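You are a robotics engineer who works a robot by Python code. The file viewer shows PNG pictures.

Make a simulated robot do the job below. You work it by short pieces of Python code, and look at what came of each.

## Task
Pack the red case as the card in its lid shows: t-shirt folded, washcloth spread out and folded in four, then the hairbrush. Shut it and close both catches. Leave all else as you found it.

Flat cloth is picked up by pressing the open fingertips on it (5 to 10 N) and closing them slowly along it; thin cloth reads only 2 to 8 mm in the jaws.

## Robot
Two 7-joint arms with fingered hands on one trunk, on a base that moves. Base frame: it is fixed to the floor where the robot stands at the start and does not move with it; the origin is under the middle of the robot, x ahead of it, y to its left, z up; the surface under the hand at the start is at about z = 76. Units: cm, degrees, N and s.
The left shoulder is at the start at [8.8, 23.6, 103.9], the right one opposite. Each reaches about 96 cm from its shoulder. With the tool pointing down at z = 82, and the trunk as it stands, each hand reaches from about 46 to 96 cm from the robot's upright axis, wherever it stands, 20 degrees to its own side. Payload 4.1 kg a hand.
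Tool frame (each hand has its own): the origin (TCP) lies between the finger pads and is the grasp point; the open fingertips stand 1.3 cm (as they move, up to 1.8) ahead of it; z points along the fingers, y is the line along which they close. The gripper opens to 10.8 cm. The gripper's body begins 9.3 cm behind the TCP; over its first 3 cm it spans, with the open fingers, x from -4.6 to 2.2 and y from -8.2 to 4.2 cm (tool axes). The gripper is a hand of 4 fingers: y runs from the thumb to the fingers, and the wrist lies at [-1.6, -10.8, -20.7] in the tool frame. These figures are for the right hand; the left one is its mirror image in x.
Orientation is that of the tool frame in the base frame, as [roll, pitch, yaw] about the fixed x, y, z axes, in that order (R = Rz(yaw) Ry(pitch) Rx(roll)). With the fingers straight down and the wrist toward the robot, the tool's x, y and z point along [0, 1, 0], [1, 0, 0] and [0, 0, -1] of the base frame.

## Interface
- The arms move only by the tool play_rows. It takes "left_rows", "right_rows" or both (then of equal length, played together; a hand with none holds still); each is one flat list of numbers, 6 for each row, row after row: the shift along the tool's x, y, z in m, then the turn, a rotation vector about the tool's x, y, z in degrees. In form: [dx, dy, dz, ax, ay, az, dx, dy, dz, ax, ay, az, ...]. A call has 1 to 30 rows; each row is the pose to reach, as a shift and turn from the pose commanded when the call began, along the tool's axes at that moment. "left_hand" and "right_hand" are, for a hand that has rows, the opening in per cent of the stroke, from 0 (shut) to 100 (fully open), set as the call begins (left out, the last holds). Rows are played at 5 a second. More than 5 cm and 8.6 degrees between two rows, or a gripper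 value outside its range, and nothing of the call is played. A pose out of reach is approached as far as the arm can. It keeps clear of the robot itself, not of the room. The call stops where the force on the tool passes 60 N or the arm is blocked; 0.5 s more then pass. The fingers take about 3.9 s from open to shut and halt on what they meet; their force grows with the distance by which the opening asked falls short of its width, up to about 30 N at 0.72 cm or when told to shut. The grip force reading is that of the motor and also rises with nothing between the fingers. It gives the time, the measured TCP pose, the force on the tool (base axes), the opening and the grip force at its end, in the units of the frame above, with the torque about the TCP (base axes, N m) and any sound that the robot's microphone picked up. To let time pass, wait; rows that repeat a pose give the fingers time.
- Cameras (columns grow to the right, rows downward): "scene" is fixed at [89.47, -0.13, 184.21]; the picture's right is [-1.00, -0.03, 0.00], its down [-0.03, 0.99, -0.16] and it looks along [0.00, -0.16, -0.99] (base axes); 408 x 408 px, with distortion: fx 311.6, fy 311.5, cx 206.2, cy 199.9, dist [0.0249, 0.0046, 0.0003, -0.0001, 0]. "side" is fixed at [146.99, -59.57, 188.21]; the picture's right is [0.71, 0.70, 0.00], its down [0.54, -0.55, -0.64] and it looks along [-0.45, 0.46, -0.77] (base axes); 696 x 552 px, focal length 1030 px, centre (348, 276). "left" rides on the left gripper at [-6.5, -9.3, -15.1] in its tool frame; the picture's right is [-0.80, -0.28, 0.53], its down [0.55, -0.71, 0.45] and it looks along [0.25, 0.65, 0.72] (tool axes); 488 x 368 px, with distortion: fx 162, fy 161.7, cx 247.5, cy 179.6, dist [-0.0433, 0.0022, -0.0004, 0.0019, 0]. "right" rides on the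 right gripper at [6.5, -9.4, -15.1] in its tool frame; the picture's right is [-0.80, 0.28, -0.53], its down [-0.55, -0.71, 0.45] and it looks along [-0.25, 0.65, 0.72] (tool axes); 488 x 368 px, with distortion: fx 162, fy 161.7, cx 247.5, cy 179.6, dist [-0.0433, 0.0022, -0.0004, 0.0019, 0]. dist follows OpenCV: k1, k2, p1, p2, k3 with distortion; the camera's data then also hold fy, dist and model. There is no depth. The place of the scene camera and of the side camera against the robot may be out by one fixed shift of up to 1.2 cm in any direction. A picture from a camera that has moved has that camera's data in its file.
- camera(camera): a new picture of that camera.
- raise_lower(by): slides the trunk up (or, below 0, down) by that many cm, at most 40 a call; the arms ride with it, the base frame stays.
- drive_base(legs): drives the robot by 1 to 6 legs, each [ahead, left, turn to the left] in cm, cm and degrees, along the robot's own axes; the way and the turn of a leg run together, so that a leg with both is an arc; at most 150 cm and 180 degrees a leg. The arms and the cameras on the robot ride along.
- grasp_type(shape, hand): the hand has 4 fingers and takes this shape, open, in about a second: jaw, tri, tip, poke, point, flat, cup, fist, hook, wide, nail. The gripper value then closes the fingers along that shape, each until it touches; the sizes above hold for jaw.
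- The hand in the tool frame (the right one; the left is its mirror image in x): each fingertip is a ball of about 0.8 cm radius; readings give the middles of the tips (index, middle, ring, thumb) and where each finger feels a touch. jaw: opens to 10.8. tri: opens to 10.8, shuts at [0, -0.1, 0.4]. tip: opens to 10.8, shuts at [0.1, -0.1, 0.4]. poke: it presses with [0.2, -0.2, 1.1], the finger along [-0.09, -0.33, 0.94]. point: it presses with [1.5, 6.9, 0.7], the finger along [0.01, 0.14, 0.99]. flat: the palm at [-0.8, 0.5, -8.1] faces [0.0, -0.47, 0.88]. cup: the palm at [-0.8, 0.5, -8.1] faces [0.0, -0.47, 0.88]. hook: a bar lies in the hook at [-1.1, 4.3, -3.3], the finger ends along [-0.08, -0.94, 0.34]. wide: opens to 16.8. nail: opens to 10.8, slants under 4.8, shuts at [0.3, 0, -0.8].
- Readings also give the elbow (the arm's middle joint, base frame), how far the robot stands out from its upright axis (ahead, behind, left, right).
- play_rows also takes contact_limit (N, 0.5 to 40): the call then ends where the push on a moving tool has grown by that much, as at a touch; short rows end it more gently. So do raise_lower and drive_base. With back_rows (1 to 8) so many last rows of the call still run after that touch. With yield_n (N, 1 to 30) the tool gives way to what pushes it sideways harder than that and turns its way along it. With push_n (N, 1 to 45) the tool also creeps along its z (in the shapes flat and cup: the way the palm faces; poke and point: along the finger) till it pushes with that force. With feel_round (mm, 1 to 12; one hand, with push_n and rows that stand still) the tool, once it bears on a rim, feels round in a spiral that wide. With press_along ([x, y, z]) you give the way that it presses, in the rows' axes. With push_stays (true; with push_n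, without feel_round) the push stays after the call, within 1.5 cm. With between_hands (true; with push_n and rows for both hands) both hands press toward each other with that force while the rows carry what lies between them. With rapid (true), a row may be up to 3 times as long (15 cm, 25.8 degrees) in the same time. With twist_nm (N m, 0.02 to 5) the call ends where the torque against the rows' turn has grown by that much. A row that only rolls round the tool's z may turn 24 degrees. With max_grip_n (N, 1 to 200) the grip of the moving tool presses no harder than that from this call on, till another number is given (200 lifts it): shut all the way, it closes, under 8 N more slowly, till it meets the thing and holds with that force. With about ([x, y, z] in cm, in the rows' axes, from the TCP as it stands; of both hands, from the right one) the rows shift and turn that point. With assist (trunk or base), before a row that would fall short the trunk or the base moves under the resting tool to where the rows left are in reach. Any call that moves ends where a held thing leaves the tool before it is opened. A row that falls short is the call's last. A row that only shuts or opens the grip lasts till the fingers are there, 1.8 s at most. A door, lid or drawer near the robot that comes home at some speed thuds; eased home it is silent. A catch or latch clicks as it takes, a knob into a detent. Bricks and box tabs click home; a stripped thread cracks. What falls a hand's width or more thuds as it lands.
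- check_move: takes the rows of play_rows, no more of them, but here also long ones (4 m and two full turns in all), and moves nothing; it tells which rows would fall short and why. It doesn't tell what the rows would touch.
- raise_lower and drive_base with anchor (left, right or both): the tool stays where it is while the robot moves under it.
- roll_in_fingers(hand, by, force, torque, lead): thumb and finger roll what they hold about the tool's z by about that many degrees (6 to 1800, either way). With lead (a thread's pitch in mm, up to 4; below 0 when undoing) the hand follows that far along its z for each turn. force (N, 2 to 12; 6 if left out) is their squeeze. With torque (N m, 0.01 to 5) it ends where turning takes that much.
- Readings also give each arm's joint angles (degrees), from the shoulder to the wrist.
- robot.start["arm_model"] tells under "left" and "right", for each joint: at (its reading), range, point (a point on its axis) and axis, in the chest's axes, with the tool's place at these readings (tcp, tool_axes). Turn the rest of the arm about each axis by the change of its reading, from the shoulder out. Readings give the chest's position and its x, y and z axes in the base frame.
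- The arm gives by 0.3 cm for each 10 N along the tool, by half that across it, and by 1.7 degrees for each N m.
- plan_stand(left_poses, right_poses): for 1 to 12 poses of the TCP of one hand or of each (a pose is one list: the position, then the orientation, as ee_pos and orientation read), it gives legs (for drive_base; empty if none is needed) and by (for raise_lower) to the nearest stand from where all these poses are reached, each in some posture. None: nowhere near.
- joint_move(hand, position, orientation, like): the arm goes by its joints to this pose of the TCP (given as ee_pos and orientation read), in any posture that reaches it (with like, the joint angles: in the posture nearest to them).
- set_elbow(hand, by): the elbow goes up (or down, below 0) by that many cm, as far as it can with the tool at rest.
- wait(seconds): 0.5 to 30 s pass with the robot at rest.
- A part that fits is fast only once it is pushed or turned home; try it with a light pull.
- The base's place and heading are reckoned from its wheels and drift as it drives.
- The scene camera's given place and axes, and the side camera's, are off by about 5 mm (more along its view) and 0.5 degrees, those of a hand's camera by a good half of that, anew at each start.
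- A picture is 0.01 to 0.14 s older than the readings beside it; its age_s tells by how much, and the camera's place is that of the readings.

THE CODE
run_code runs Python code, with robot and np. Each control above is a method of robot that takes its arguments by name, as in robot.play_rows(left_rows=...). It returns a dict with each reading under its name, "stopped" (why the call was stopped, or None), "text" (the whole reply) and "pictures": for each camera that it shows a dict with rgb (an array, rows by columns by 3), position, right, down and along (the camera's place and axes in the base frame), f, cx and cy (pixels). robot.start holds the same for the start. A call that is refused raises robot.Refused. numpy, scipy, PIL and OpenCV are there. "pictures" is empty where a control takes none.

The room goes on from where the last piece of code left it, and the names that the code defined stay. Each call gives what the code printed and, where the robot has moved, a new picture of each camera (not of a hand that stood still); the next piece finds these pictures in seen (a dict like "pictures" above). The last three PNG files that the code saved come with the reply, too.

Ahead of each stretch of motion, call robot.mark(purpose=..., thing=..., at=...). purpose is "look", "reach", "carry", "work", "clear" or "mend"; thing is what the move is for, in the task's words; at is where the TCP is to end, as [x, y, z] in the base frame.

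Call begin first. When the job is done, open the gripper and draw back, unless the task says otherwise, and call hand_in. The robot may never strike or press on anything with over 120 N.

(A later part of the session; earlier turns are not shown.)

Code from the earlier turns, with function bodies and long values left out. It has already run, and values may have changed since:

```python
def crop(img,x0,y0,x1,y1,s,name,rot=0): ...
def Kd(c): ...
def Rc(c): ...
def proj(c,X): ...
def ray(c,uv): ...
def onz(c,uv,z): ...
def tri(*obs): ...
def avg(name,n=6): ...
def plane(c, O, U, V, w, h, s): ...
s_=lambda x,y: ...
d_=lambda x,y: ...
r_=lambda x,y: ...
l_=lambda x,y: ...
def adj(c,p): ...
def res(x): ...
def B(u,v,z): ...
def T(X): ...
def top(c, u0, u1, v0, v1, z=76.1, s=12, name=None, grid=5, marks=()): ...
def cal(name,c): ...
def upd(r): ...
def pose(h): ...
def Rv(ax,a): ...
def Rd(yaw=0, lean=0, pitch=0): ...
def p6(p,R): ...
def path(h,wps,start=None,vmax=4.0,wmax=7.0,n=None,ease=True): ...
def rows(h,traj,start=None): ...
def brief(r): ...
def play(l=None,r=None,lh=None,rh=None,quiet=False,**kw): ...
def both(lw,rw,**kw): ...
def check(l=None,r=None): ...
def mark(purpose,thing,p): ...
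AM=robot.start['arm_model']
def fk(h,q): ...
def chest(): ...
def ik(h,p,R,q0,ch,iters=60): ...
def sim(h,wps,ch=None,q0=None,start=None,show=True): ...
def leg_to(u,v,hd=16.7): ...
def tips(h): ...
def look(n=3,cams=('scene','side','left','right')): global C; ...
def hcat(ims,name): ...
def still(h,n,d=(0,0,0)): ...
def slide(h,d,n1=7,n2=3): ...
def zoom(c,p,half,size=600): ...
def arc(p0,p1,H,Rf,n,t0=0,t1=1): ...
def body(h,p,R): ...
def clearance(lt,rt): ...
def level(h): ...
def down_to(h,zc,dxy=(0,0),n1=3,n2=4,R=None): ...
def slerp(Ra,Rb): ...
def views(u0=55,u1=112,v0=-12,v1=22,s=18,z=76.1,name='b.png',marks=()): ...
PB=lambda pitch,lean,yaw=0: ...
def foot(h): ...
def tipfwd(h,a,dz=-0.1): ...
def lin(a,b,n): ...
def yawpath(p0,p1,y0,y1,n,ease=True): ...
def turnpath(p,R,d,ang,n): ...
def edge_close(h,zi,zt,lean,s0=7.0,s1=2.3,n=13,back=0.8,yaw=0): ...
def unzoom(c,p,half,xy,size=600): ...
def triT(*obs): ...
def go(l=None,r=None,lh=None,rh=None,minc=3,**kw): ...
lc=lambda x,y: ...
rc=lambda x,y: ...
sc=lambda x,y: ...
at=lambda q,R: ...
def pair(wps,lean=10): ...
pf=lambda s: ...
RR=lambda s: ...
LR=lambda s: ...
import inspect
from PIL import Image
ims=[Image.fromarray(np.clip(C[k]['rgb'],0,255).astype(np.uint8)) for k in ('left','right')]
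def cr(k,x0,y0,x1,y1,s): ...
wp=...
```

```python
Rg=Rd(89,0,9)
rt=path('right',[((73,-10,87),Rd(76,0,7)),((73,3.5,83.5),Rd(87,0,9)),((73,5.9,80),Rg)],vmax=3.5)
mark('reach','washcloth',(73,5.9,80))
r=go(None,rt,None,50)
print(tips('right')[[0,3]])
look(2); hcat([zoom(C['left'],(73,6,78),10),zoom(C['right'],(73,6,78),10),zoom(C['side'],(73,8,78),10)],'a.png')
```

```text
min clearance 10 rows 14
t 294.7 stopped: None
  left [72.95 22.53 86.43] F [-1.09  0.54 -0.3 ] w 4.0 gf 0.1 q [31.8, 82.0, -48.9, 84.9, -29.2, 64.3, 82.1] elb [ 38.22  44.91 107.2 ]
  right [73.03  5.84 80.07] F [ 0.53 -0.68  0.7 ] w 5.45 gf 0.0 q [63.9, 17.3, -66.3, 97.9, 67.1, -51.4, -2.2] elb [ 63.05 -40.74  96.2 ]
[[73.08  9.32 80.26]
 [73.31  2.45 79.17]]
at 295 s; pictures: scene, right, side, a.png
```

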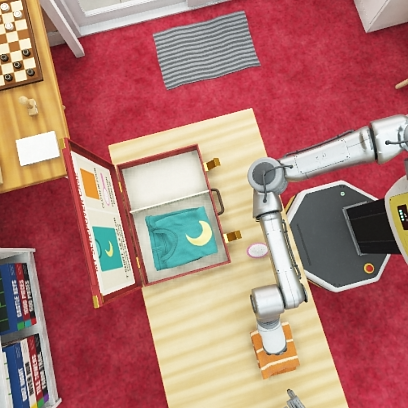

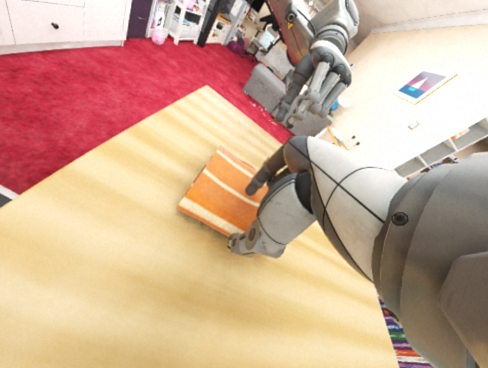

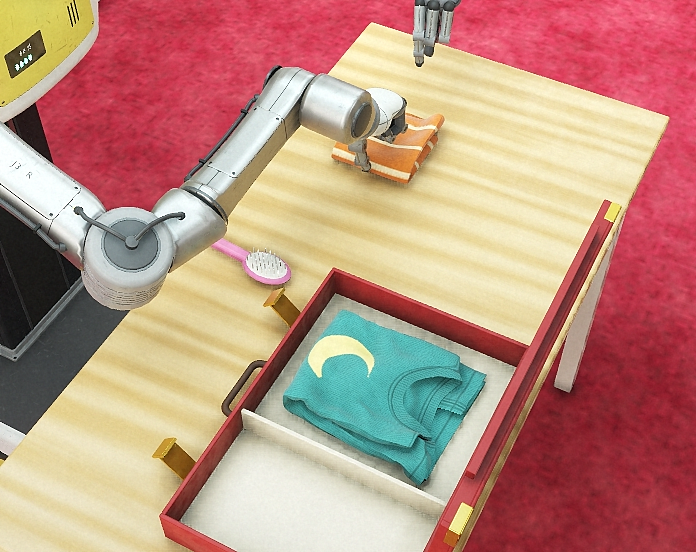

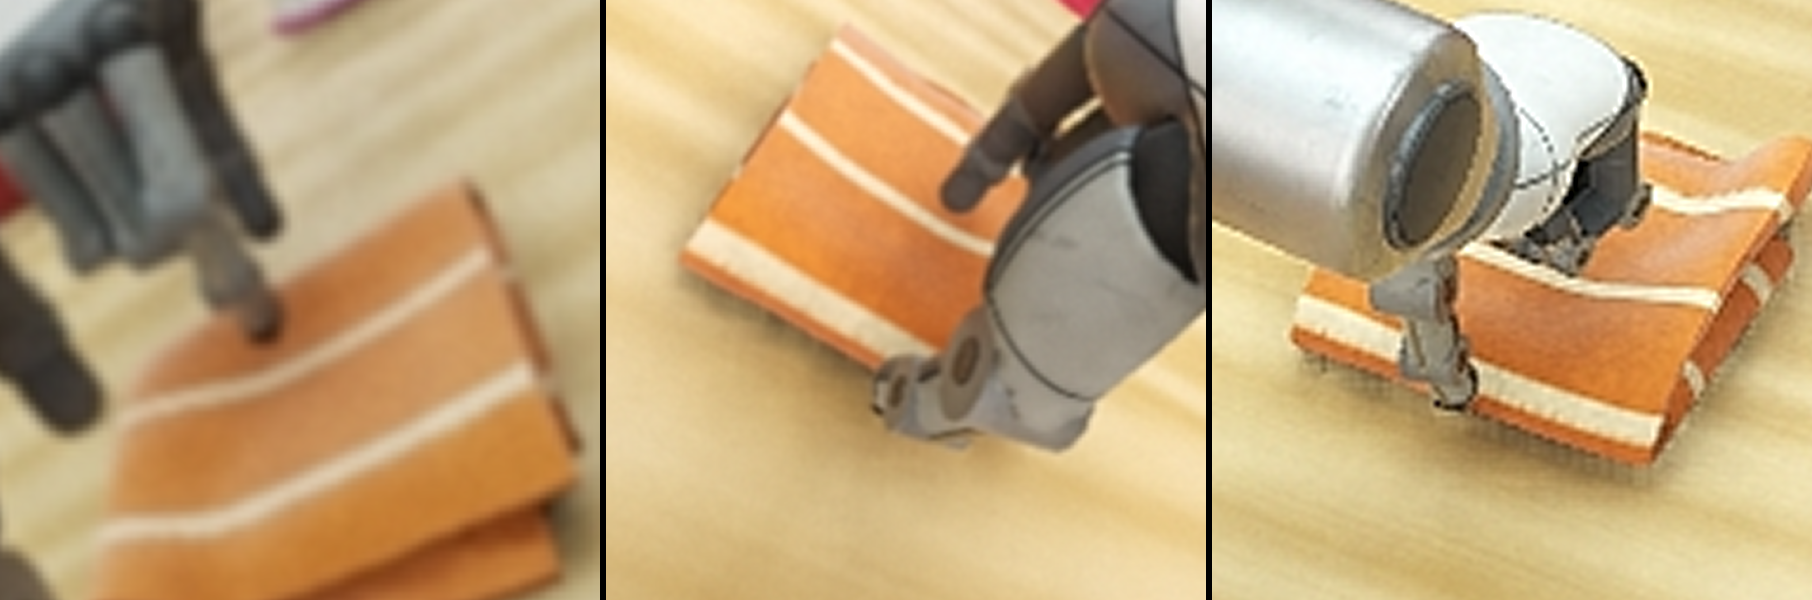

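```python
mark('reach','washcloth',(73,5.9,77.8))
r=play(None,down_to('right',77.55,(0,0.1),n1=4,n2=4,R=pose('right')[1]),push_n=6)
print(tips('right')[[0,3]]); print(r['text'])
look(2); hcat([zoom(C['left'],(73,6,78),10),zoom(C['right'],(73,6,78),10),zoom(C['side'],(73,8,78),10)],'a.png')
```

```text
t 296.8 stopped: None
  left [72.95 22.52 86.44] F [-1.09  0.54 -0.3 ] w 4.0 gf 0.0 q [31.8, 82.0, -48.9, 84.9, -29.2, 64.3, 82.1] elb [ 38.22  44.91 107.2 ]
  right [73.03  5.9  77.94] F [3.16 0.1  2.6 ] w 5.56 gf 0.1 q [62.3, 16.6, -67.4, 96.4, 66.1, -49.9, -3.5] elb [ 62.48 -40.56  95.1 ]
[[73.08  9.39 78.13]
 [73.31  2.52 77.04]]
time_s: 296.8
left_ee_pos: [63.4, 42.53, 86.44]
left_orientation: [158.0, -0.2, 26.9]
left_ft_force: [-1.2, 0.2, -0.3]
left_mean force: [-1.2, 0.17, -0.27]
left_wrist_torque: [-0.1, -0.06, -0.07]
left_grip_width: 4.0
left_finger_force: 0.0
left_shape: tip
left_fingertips: [[-0.05, 2.86, 0.39], [1.06, -0.38, -5.12], [2.73, -0.68, -5.96], [0.19, -2.76, 0.36]]
left_joint angles: [31.8, 82.0, -48.9, 84.9, -29.2, 64.3, 82.1]
left_elbow: [23.7, 54.0, 107.2]
right_ee_pos: [68.25, 26.64, 77.94]
right_orientation: [170.9, 0.2, -164.3]
right_ft_force: [3.0, 1.0, 2.6]
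right_mean force: [2.22, 0.94, 2.26]
right_wrist_torque: [0.02, 0.29, 0.22]
right_grip_width: 5.56
right_finger_force: 0.1
right_shape: tip
right_fingertips: [[0.01, 3.47, 0.36], [-0.89, -0.41, -5.12], [-2.69, -0.7, -5.88], [-0.34, -3.48, 0.36]]
right_joint angles: [62.3, 16.6, -67.4, 96.4, 66.1, -49.9, -3.5]
right_elbow: [71.5, -20.9, 95.1]
right joints allow a turn about the tool's z of: [110.0, -100.0]
trunk travel left (down, up): [-61.5, 32.5]
robot x, y, heading: [22.58, -9.63, 17.1]
stands out: [59.0, 29.0, 68.0, 32.0]
chest position: [22.96, -9.06, 110.84]
chest axes: [[0.9562, 0.2928, -0.0038], [-0.2928, 0.9562, -0.0022], [0.003, 0.0032, 1.0]]
stops so far: 1
at 297 s; pictures: scene, right, side, a.png
```

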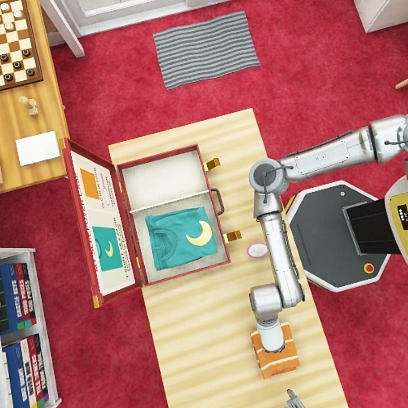

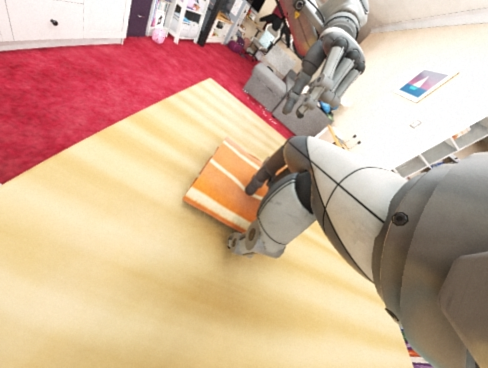

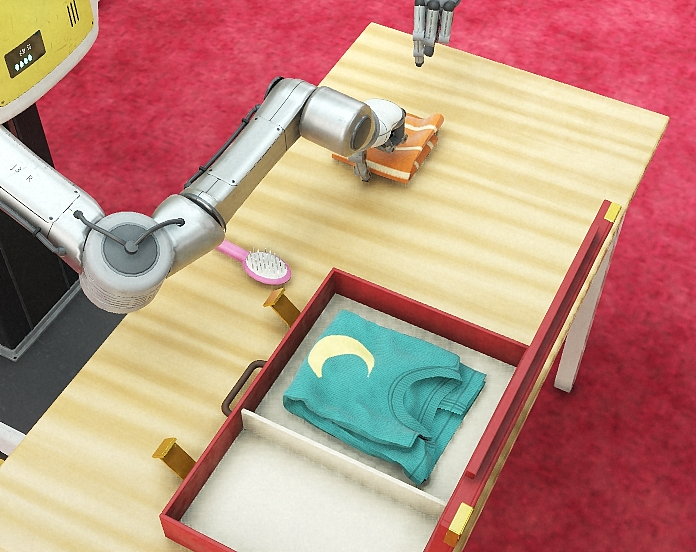

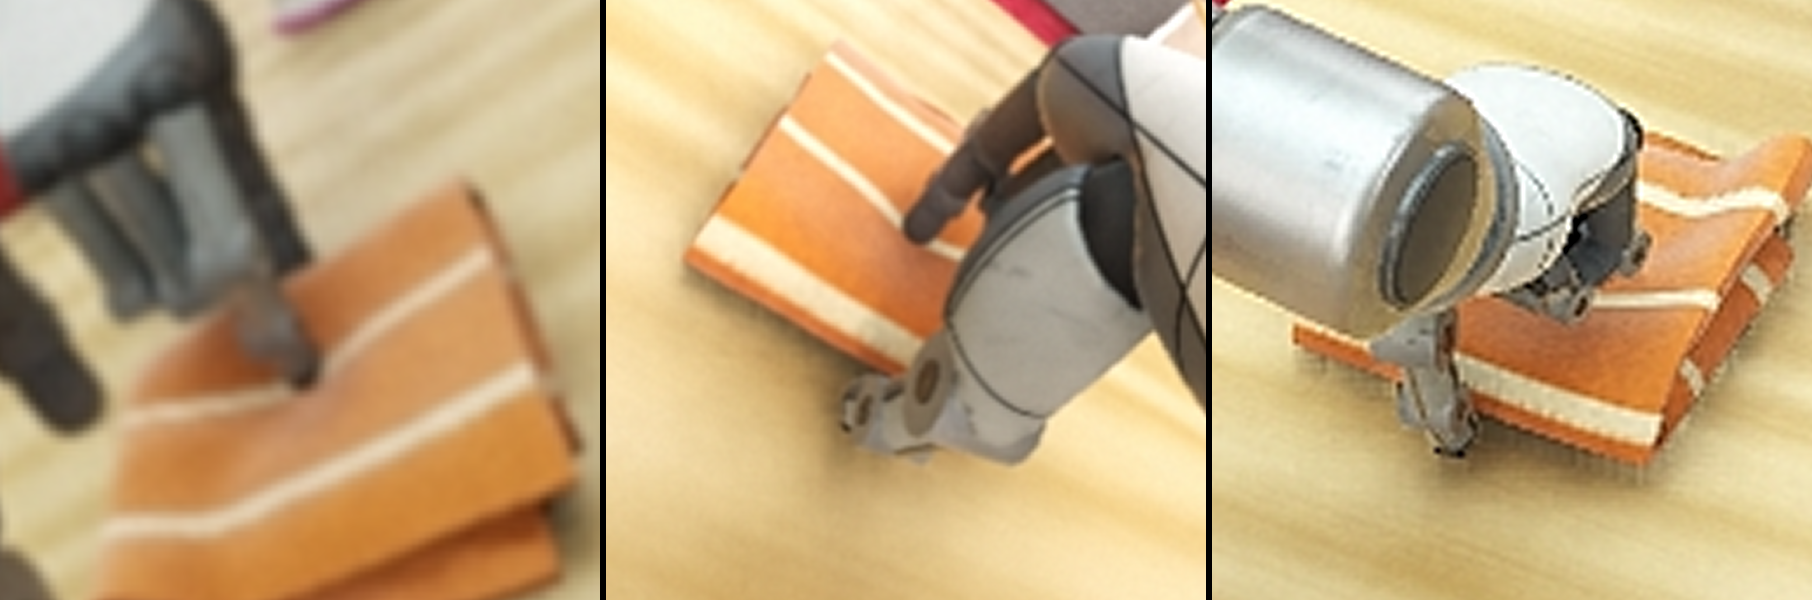

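```python
ec=edge_close('right',77.85,76.83,0,yaw=89)
print(ec[0][0],ec[-1][0])
mark('work','washcloth',ec[-1][0])
r=go(None,ec,None,0,push_n=6)
print(tips('right')[[0,3]])
look(2); hcat([zoom(C['left'],(73,8,78),10),zoom(C['right'],(73,8,78),10),zoom(C['side'],(73,8,78),10)],'a.png')
```

```text
[73.03  5.96 77.74] [73.05  7.38 77.7 ]
min clearance 10 rows 13
t 299.9 stopped: None
  left [72.95 22.54 86.43] F [-1.65  0.08  0.9 ] w 4.0 gf 0.0 q [31.8, 82.0, -48.9, 84.8, -29.2, 64.4, 82.1] elb [ 38.31  44.88 107.2 ]
  right [73.03  7.33 78.1 ] F [2.23 2.57 6.2 ] w 0.11 gf 29.9 q [54.1, 17.8, -63.6, 97.0, 69.8, -35.8, -14.9] elb [ 59.77 -42.99  90.6 ]
[[72.85  8.15 78.05]
 [73.01  6.26 77.18]]
at 300 s; pictures: scene, right, side, a.png
```

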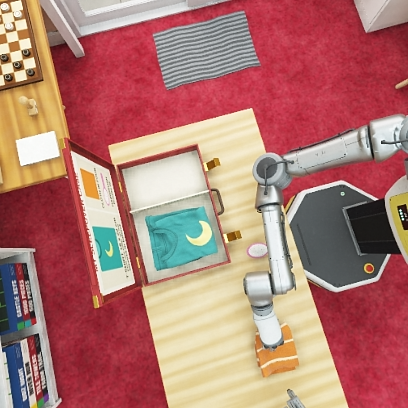

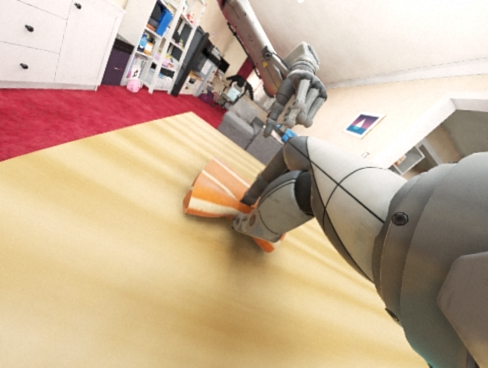

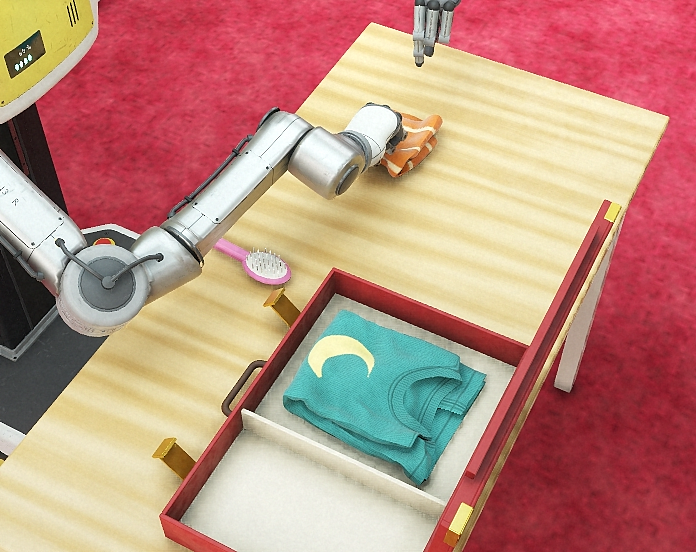

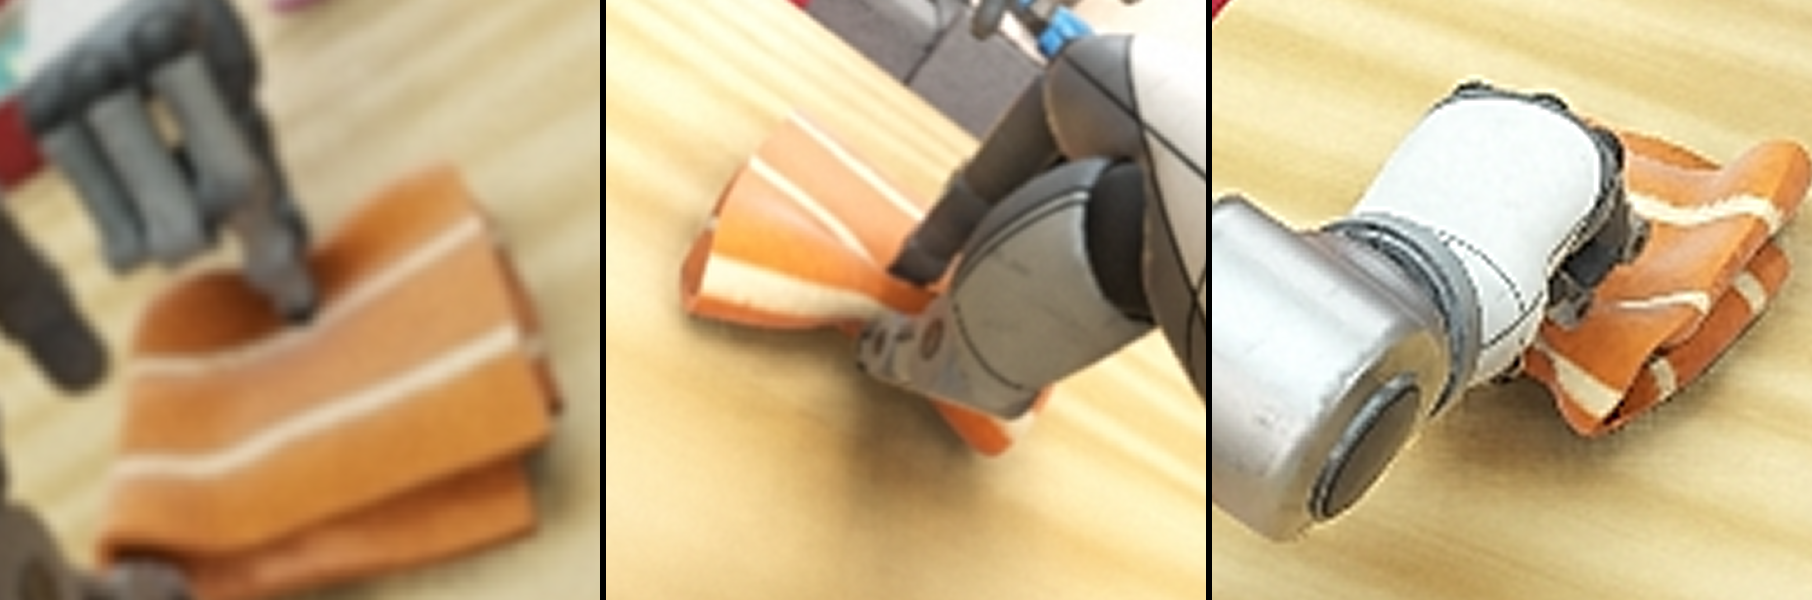

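```python
p,R=pose('right')
rt=path('right',[(p+[0,1.5,6],Rd(89,0,29)),(p+[0.5,2,13],Rd(86,0,30)),((76,3,96),Rd(72,0,31)),((82,-14,98),Rd(45,0,32))],vmax=2.3,wmax=5)
mark('carry','washcloth',rt[-1][0])
r=go(None,rt)
p,R=pose('right')
look(2); hcat([zoom(C['left'],p-[0,0,6],11),zoom(C['right'],p-[0,0,6],11),zoom(C['side'],p-[0,0,6],11)],'a.png')
```

```text
min clearance 7 rows 22
t 304.8 stopped: None
  left [72.95 22.52 86.43] F [-1.37 -0.74  0.8 ] w 4.0 gf 0.1 q [31.8, 82.0, -48.9, 84.7, -29.1, 64.5, 82.0] elb [ 38.22  44.91 107.2 ]
  right [ 81.94 -14.07  97.78] F [-1.25  1.42 -0.3 ] w 0.0 gf 29.7 q [44.9, 33.2, -39.0, 125.6, 29.8, -62.0, 34.1] elb [ 55.85 -54.65  90.4 ]
at 306 s; pictures: scene, right, side, a.png
```

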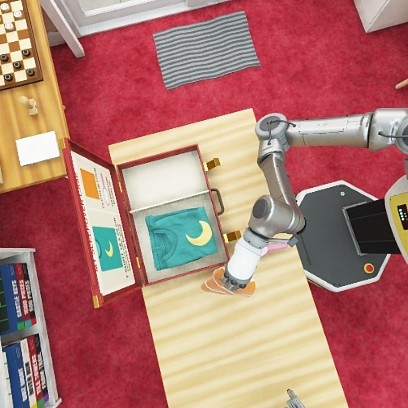

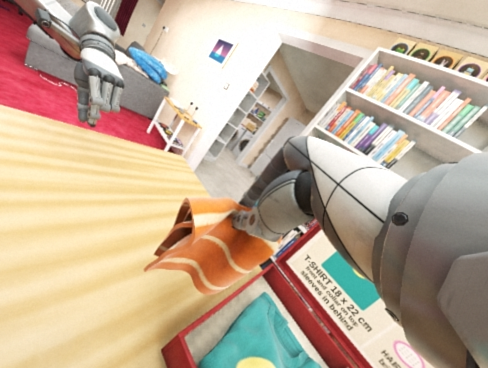

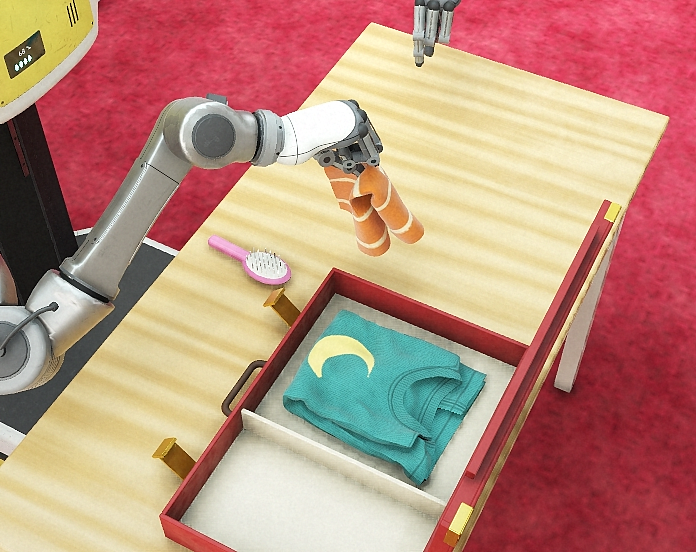

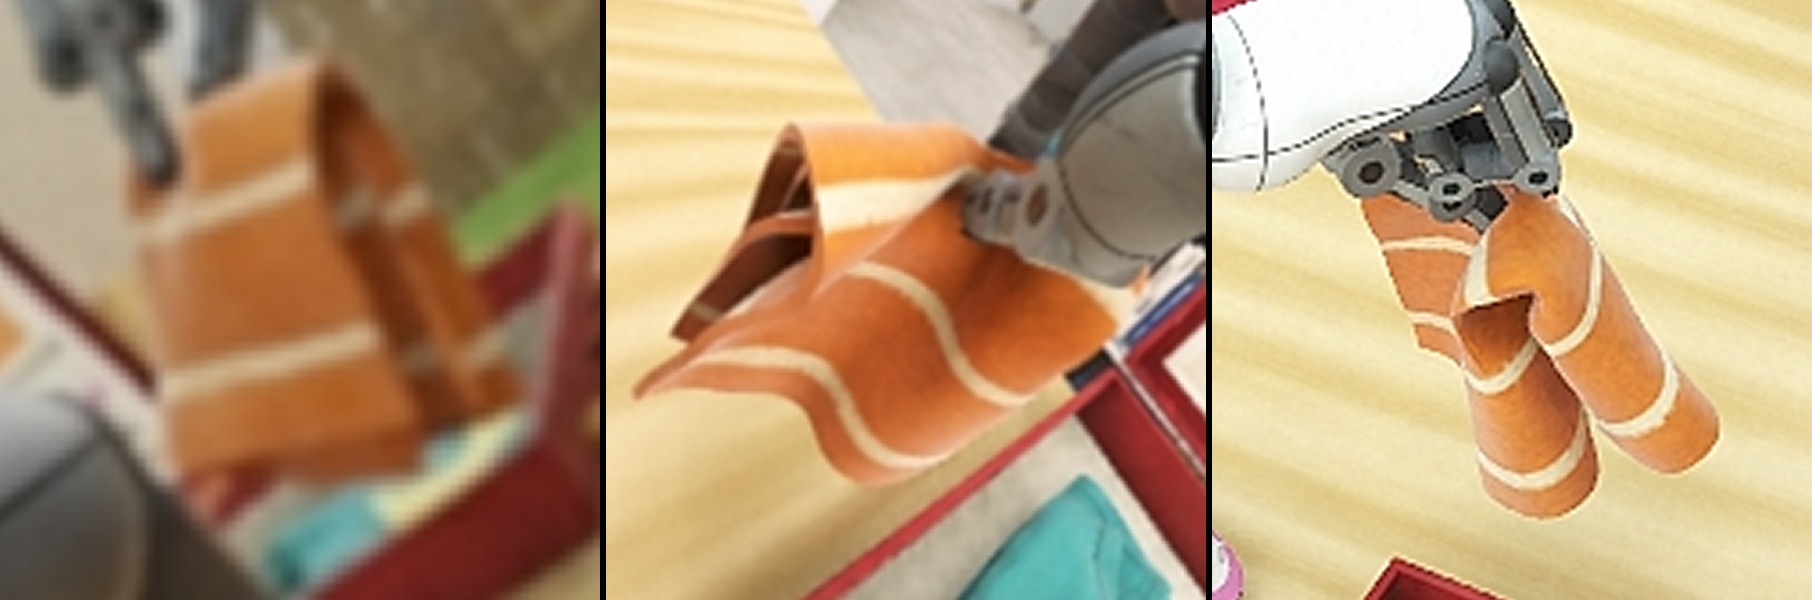

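```python
p,R=pose('right'); c0=p-[0,0,6]
look(4)
hcat([zoom(C['left'],c0,11,700),zoom(C['right'],c0,11,700)],'a.png')
hcat([zoom(C['side'],c0,11,700),zoom(C['scene'],c0,11,700)],'b.png')
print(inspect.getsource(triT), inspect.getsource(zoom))
```

```text
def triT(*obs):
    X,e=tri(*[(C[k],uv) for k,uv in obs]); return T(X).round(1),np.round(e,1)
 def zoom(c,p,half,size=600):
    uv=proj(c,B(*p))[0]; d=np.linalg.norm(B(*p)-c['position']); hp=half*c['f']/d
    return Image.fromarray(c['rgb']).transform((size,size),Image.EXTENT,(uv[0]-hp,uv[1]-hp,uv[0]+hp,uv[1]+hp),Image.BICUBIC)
at 306 s; pictures: a.png, b.png
```

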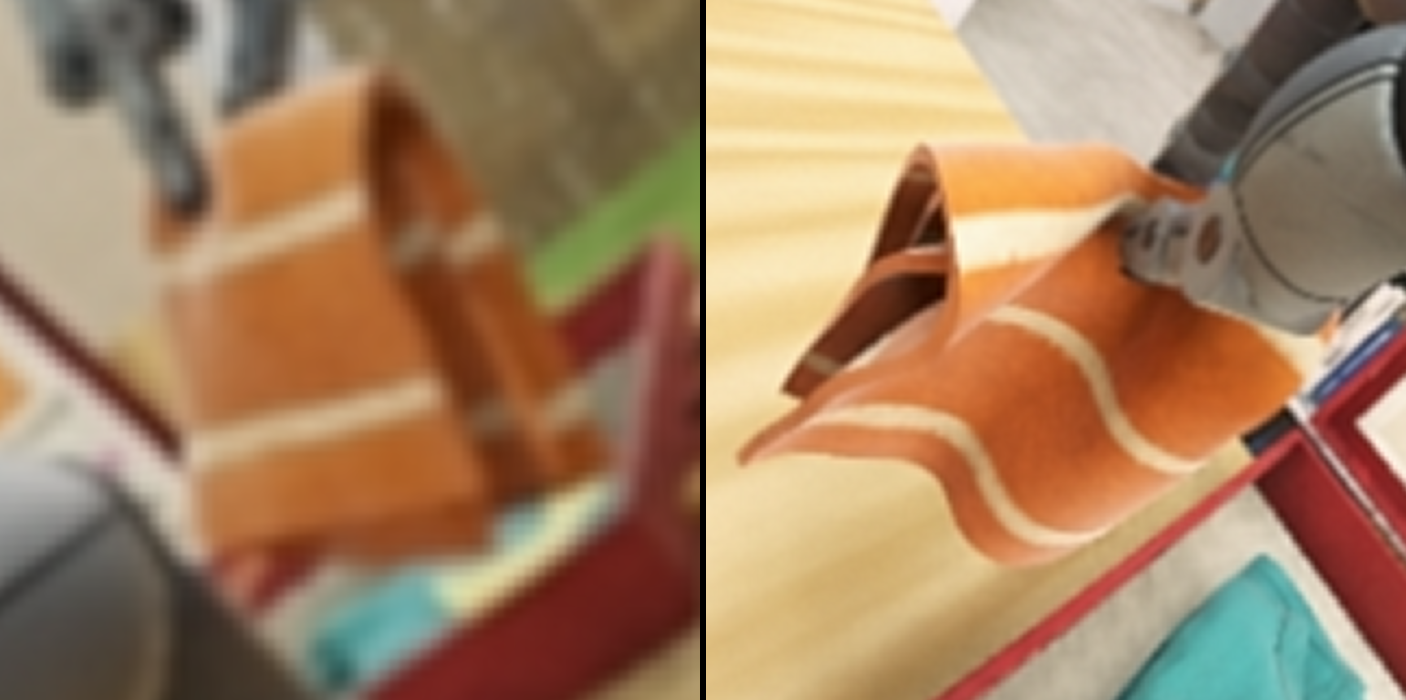

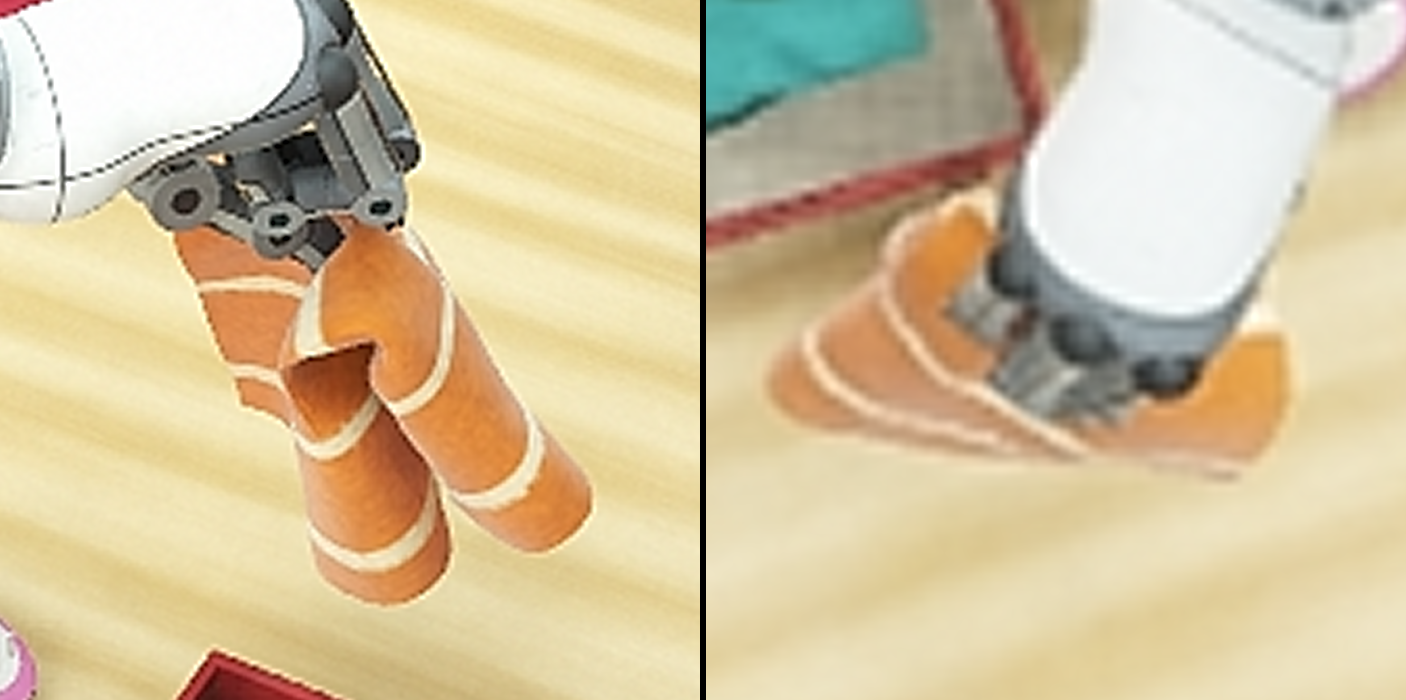

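```python
def zz(k,x,y,c=None,half=11,size=700): return (k,unzoom(C[k],c0 if c is None else c,half,(x,y),size))
Ry=Rv([0,0,1],45)
def rel(X): return (Ry.T@(X[0]-p)).round(1),X[1]
print('top roll end',rel(triT(zz('side',585,520),zz('scene',770-706,385),zz('left',205,545))))
print('bottom roll end',rel(triT(zz('side',385,600),zz('right',1000-706,562))))
print('bottom outer left corner',rel(triT(zz('side',243,405),zz('right',742-706,463),zz('left',618,465))))
print('top outer left corner',rel(triT(zz('right',783-706,392),zz('left',487,497))))
print('fold left',rel(triT(zz('right',925-706,148),zz('left',372,65),zz('scene',1290-706,340))))
print('fold right',rel(triT(zz('side',290,365),zz('scene',985-706,195),zz('right',1335-706,350))))
```

```text
top roll end (array([ 5.4, -7. , -8.1]), array([0.1, 0.1, 0.1]))
bottom roll end (array([  0. ,  -3.3, -14.7]), array([0.3, 0.3]))
bottom outer left corner (array([ -1.8,   5.5, -13. ]), array([0.2, 0.2, 0.2]))
top outer left corner (array([  0.9,   5.2, -11.6]), array([1.2, 1.2]))
fold left (array([-3.4,  5.5, -0.5]), array([0.8, 0.3, 0.7]))
fold right (array([-3.1, -4.7, -0.2]), array([0.7, 0.2, 0.6]))
at 306 s; pictures: none, as the robot has not moved
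```

```python
rt=path('right',[((92,-37,98.5),Rd(19,0,37)),((100,-50.5,97),Rd(2,0,42)),((103,-51.7,92),Rd(0,0,44))],vmax=2.6,wmax=5)
mark('carry','washcloth',rt[-1][0])
r=go(None,rt)
p,R=pose('right'); c0=p-[0,0,7]
look(3); hcat([zoom(C['right'],c0,13,700),zoom(C['side'],c0,13,700),zoom(C['scene'],c0,13,700)],'a.png')
```

```text
min clearance 34 rows 23
t 310.8 stopped: None
  left [72.95 22.5  86.45] F [-0.79 -1.23  1.1 ] w 4.0 gf 0.1 q [31.7, 82.0, -48.9, 84.7, -29.1, 64.5, 82.0] elb [ 38.22  44.91 107.2 ]
  right [102.89 -51.78  92.14] F [ 1.23 -0.79  0.  ] w 0.0 gf 29.9 q [32.4, 34.8, -14.3, 89.1, 3.8, -37.0, 36.3] elb [ 49.66 -58.23  86.3 ]
at 311 s; pictures: scene, right, side
```

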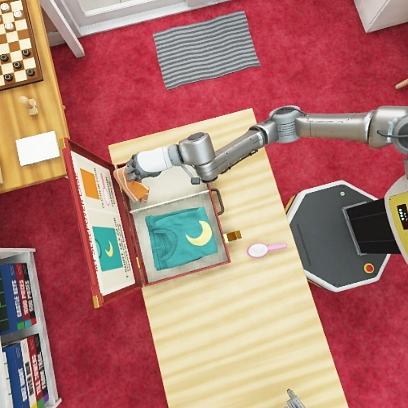

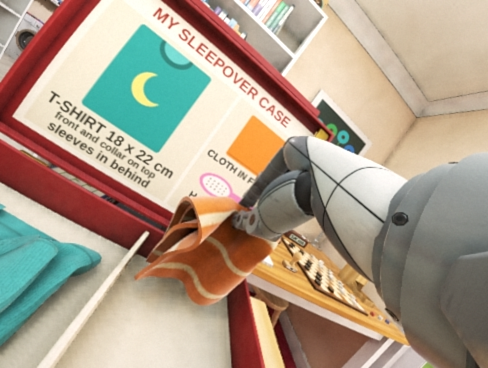

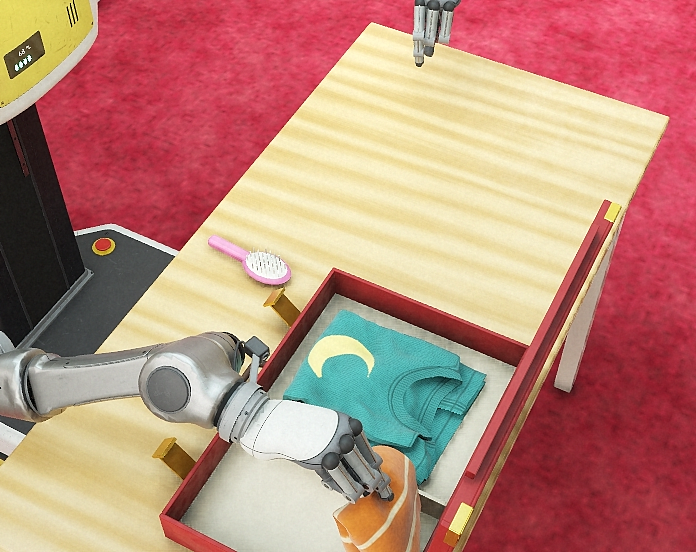

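```python
hcat([zoom(C['right'],c0,13,700),zoom(C['scene'],c0,13,700)],'a.png')
zoom(C['side'],c0,13,700).save('b.png')
print(r['text'])
```

```text
time_s: 310.8
left_ee_pos: [63.41, 42.51, 86.45]
left_orientation: [158.0, -0.2, 26.9]
left_ft_force: [-0.4, -1.4, 1.1]
left_wrist_torque: [0.25, 0.09, -0.17]
left_grip_width: 4.0
left_finger_force: 0.1
left_shape: tip
left_fingertips: [[-0.05, 2.86, 0.39], [1.06, -0.38, -5.12], [2.73, -0.68, -5.96], [0.19, -2.76, 0.36]]
left_joint angles: [31.7, 82.0, -48.9, 84.7, -29.1, 64.5, 82.0]
left_elbow: [23.7, 54.0, 107.2]
right_ee_pos: [113.43, -20.03, 92.14]
right_orientation: [136.0, 0.4, 106.5]
right_ft_force: [1.4, -0.4, 0.0]
right_wrist_torque: [0.03, 0.18, 0.19]
right_grip_width: 0.0
right_finger_force: 29.9
right_shape: tip
right_fingertips: [[0.12, 0.49, 0.53], [-0.9, -0.2, -6.26], [-2.68, -0.41, -7.13], [0.0, -1.18, 0.36]]
right_joint angles: [32.4, 34.8, -14.3, 89.1, 3.8, -37.0, 36.3]
right_elbow: [64.3, -41.5, 86.3]
right joints allow a turn about the tool's z of: [190.0, -40.0]
trunk travel left (down, up): [-61.5, 32.5]
robot x, y, heading: [22.58, -9.63, 17.1]
stands out: [86.0, 29.0, 68.0, 51.0]
chest position: [23.02, -9.21, 110.84]
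chest axes: [[0.9562, 0.2927, -0.0039], [-0.2927, 0.9562, -0.0008], [0.0035, 0.0019, 1.0]]
stops so far: 1
at 311 s; pictures: a.png, b.png
```

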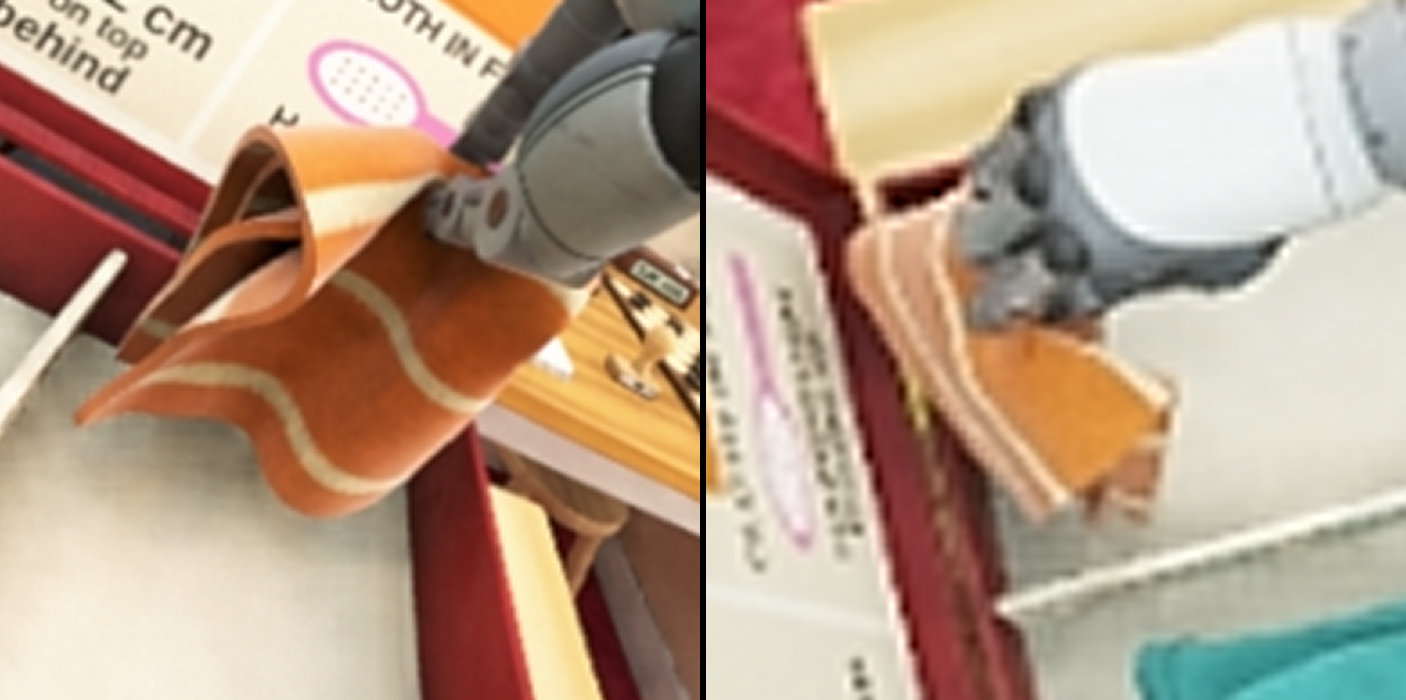

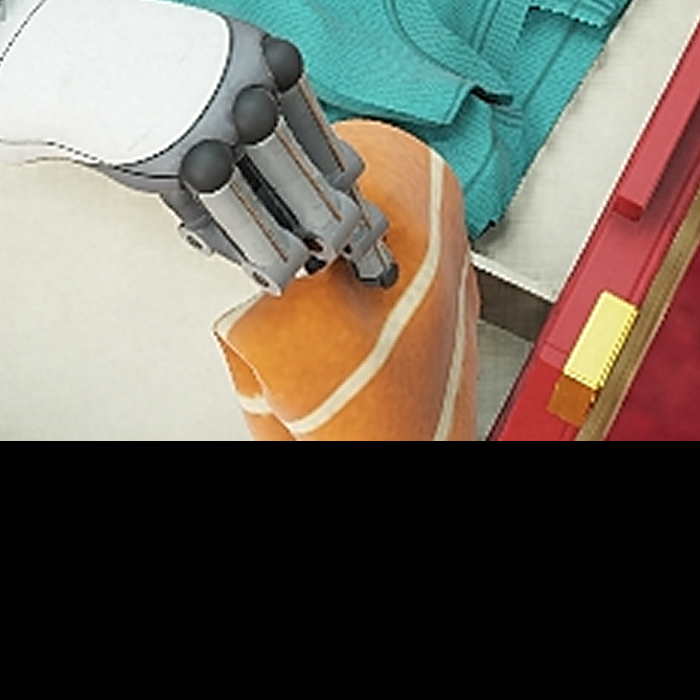

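```python
z2=lambda k,x,y: zz(k,x,y,c0,13,700)
print('bottom outer left',triT(z2('right',78,420),z2('scene',1143-706,520)))
print('top outer left',triT(z2('right',118,357),z2('scene',1035-706,520)))
print('fold right',triT(z2('right',588,290),z2('side',215,328)))
print('roll end ray',[T(onz(C['scene'],z2('scene',850-706,255)[1],z)).round(1) for z in (82,84,86)])
print('bottom roll ray',[T(onz(C['right'],z2('right',315,515)[1],z)).round(1) for z in (78,79,80,81)])
wp=[((102.5,-51.5,89.5),Rd(0,0,44)),((100,-51.5,86),Rd(0,0,42)),((96.5,-51.5,82),Rd(0,0,35)),((93,-51.5,78.6),Rd(0,0,25))]
q,w=sim('right',wp)
```

```text
bottom outer left (array([102.1, -45.9,  79.4]), array([0.1, 0.1]))
top outer left (array([106.1, -46.5,  78.8]), array([0.7, 0.7]))
fold right (array([100. , -55.9,  91.8]), array([0.4, 0.4]))
roll end ray [array([110. , -58.2,  82. ]), array([109.6, -57.5,  84. ]), array([109.1, -56.9,  86. ])]
bottom roll ray [array([103.7, -54.9,  78. ]), array([102.7, -54.3,  79. ]), array([101.7, -53.8,  80. ]), array([100.8, -53.3,  81. ])]
right [102.5 -51.5  89.5] err 0.00 margin 56 [ 31.  33. -14.  87.   2. -34.  36.] elb [ 49. -57.  85.] wr [ 80. -53.  97.]
right [100.  -51.5  86. ] err 0.00 margin 54 [ 26.  32. -14.  90.   1. -34.  37.] elb [ 46. -57.  83.] wr [ 78. -53.  94.]
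right [ 96.5 -51.5  82. ] err 0.00 margin 50 [ 23.  35. -16.  94.   4. -40.  37.] elb [ 44. -59.  83.] wr [ 76. -53.  93.]
right [ 93.  -51.5  78.6] err 0.00 margin 45 [ 21.  38. -19.  99.  12. -50.  37.] elb [ 43. -61.  84.] wr [ 74. -53.  93.]
at 311 s; pictures: none, as the robot has not moved
```

```python
wp=[((104.2,-52.2,90.4),Rd(0,0,44)),((102.8,-52.2,89.0),Rd(0,0,44)),((99.8,-52.2,86.7),Rd(0,0,42)),((96.8,-52.2,83.4),Rd(0,0,37)),((94.4,-52.2,80.3),Rd(0,0,30)),((93.3,-52.2,78.6),Rd(0,0,26))]
rt=path('right',wp,vmax=1.25,wmax=3)
mark('carry','washcloth',rt[-1][0])
r=go(None,rt)
c0=np.array([98,-52,78.])
look(3); hcat([zoom(C['right'],c0,12,700),zoom(C['side'],c0,12,700),zoom(C['scene'],c0,12,700)],'a2.png')
```

```text
min clearance 36 rows 19
t 315.5 stopped: None
  left [72.93 22.51 86.44] F [-1.85 -0.59  1.2 ] w 4.0 gf 0.0 q [31.8, 81.9, -48.9, 84.6, -29.1, 64.6, 82.0] elb [ 38.31  44.88 107.1 ]
  right [ 93.33 -52.17  78.8 ] F [3.29 0.89 4.4 ] w 0.0 gf 29.6 q [20.4, 39.3, -18.8, 98.8, 11.6, -47.4, 37.0] elb [ 42.34 -61.77  83.8 ]
at 316 s; pictures: scene, right, side
```

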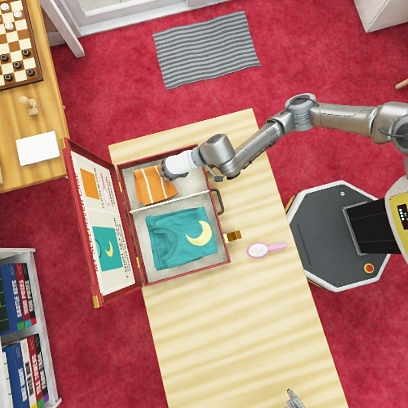

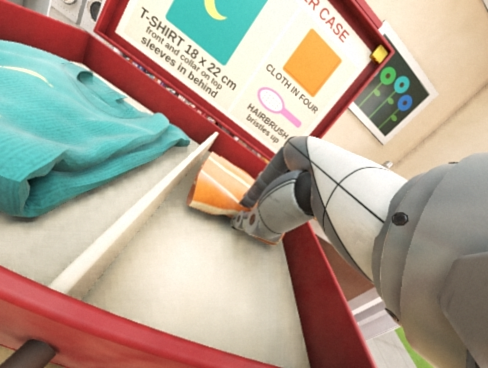

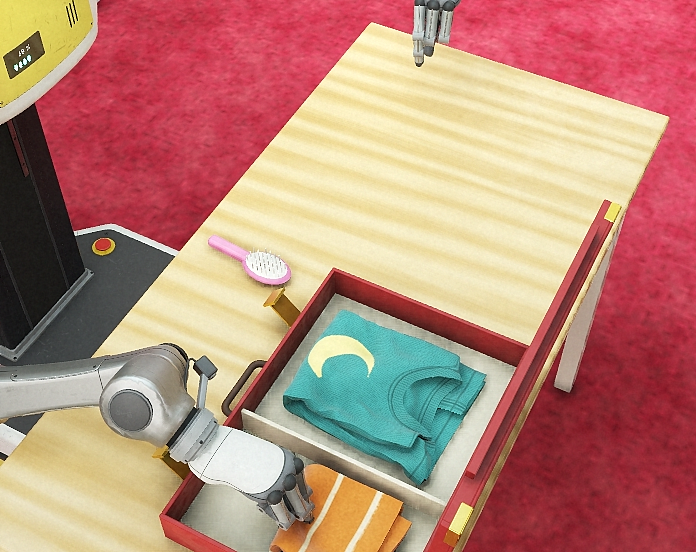

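```python
views(84,112,-64,-40,22,78,'v1.png')
zoom(C['right'],c0,14,700).save('b.png')
```

```text
at 316 s; pictures: v1.png, b.png
```

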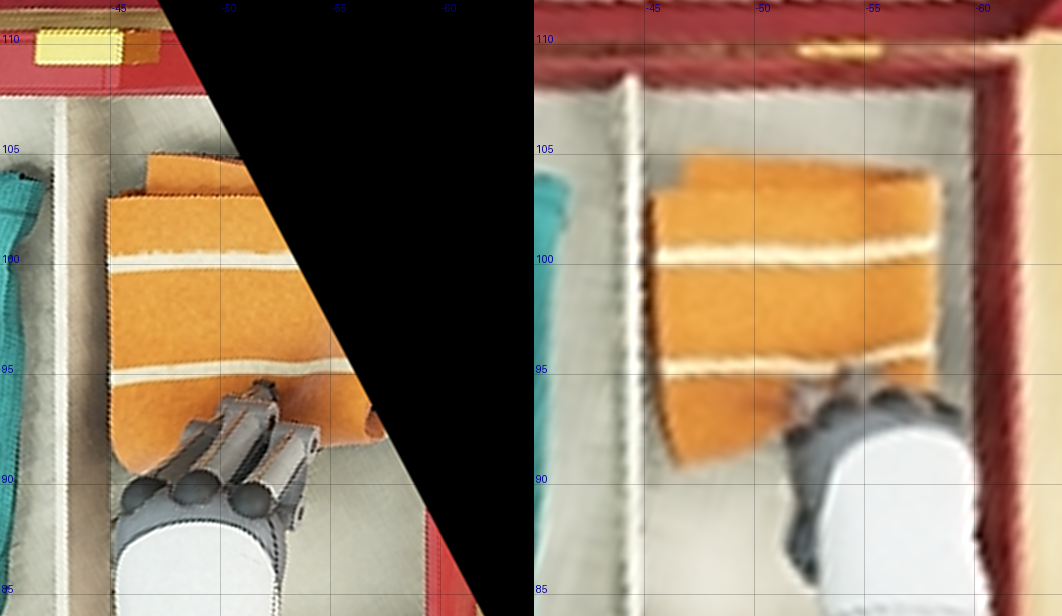

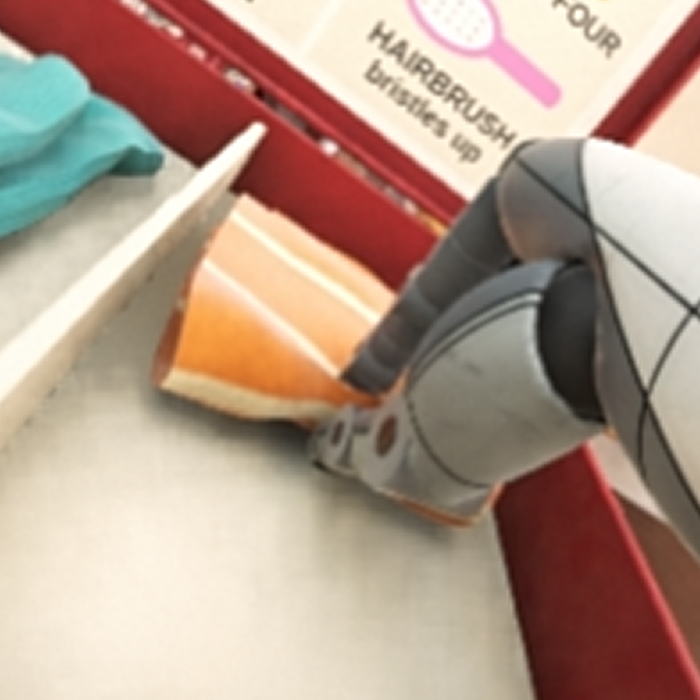

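```python
p,R=pose('right')
rt=path('right',[((92.6,-52.2,79.0),Rd(0,0,24)),((91.6,-52.2,79.7),Rd(0,0,19))],n=8,ease=False)
rt+=path('right',[((91.2,-52.2,84),Rd(0,0,18)),((90,-52.2,92),Rd(0,0,24)),((89,-52,98),Rd(0,0,32))],start=rt[-1],vmax=2.6)
mark('clear','washcloth',rt[-1][0])
r=go(None,rt,None,45)
look(4); views(80,112,-64,-38,22,78,'v1.png')
Image.fromarray(C['right']['rgb']).resize((1464,1104),Image.BICUBIC).save('b.png')
```

```text
min clearance 36 rows 17
t 319.4 stopped: None
  left [72.95 22.48 86.46] F [-0.68  1.56  0.1 ] w 4.0 gf 0.1 q [31.8, 81.9, -48.9, 84.6, -29.1, 64.6, 82.0] elb [ 38.31  44.88 107.1 ]
  right [ 89.07 -51.94  97.83] F [0.66 0.11 0.2 ] w 4.94 gf 0.0 q [26.1, 50.0, -12.0, 119.9, 20.4, -67.3, 40.9] elb [ 44.26 -66.84  90.4 ]
at 319 s; pictures: scene, right, side, v1.png, b.png
```

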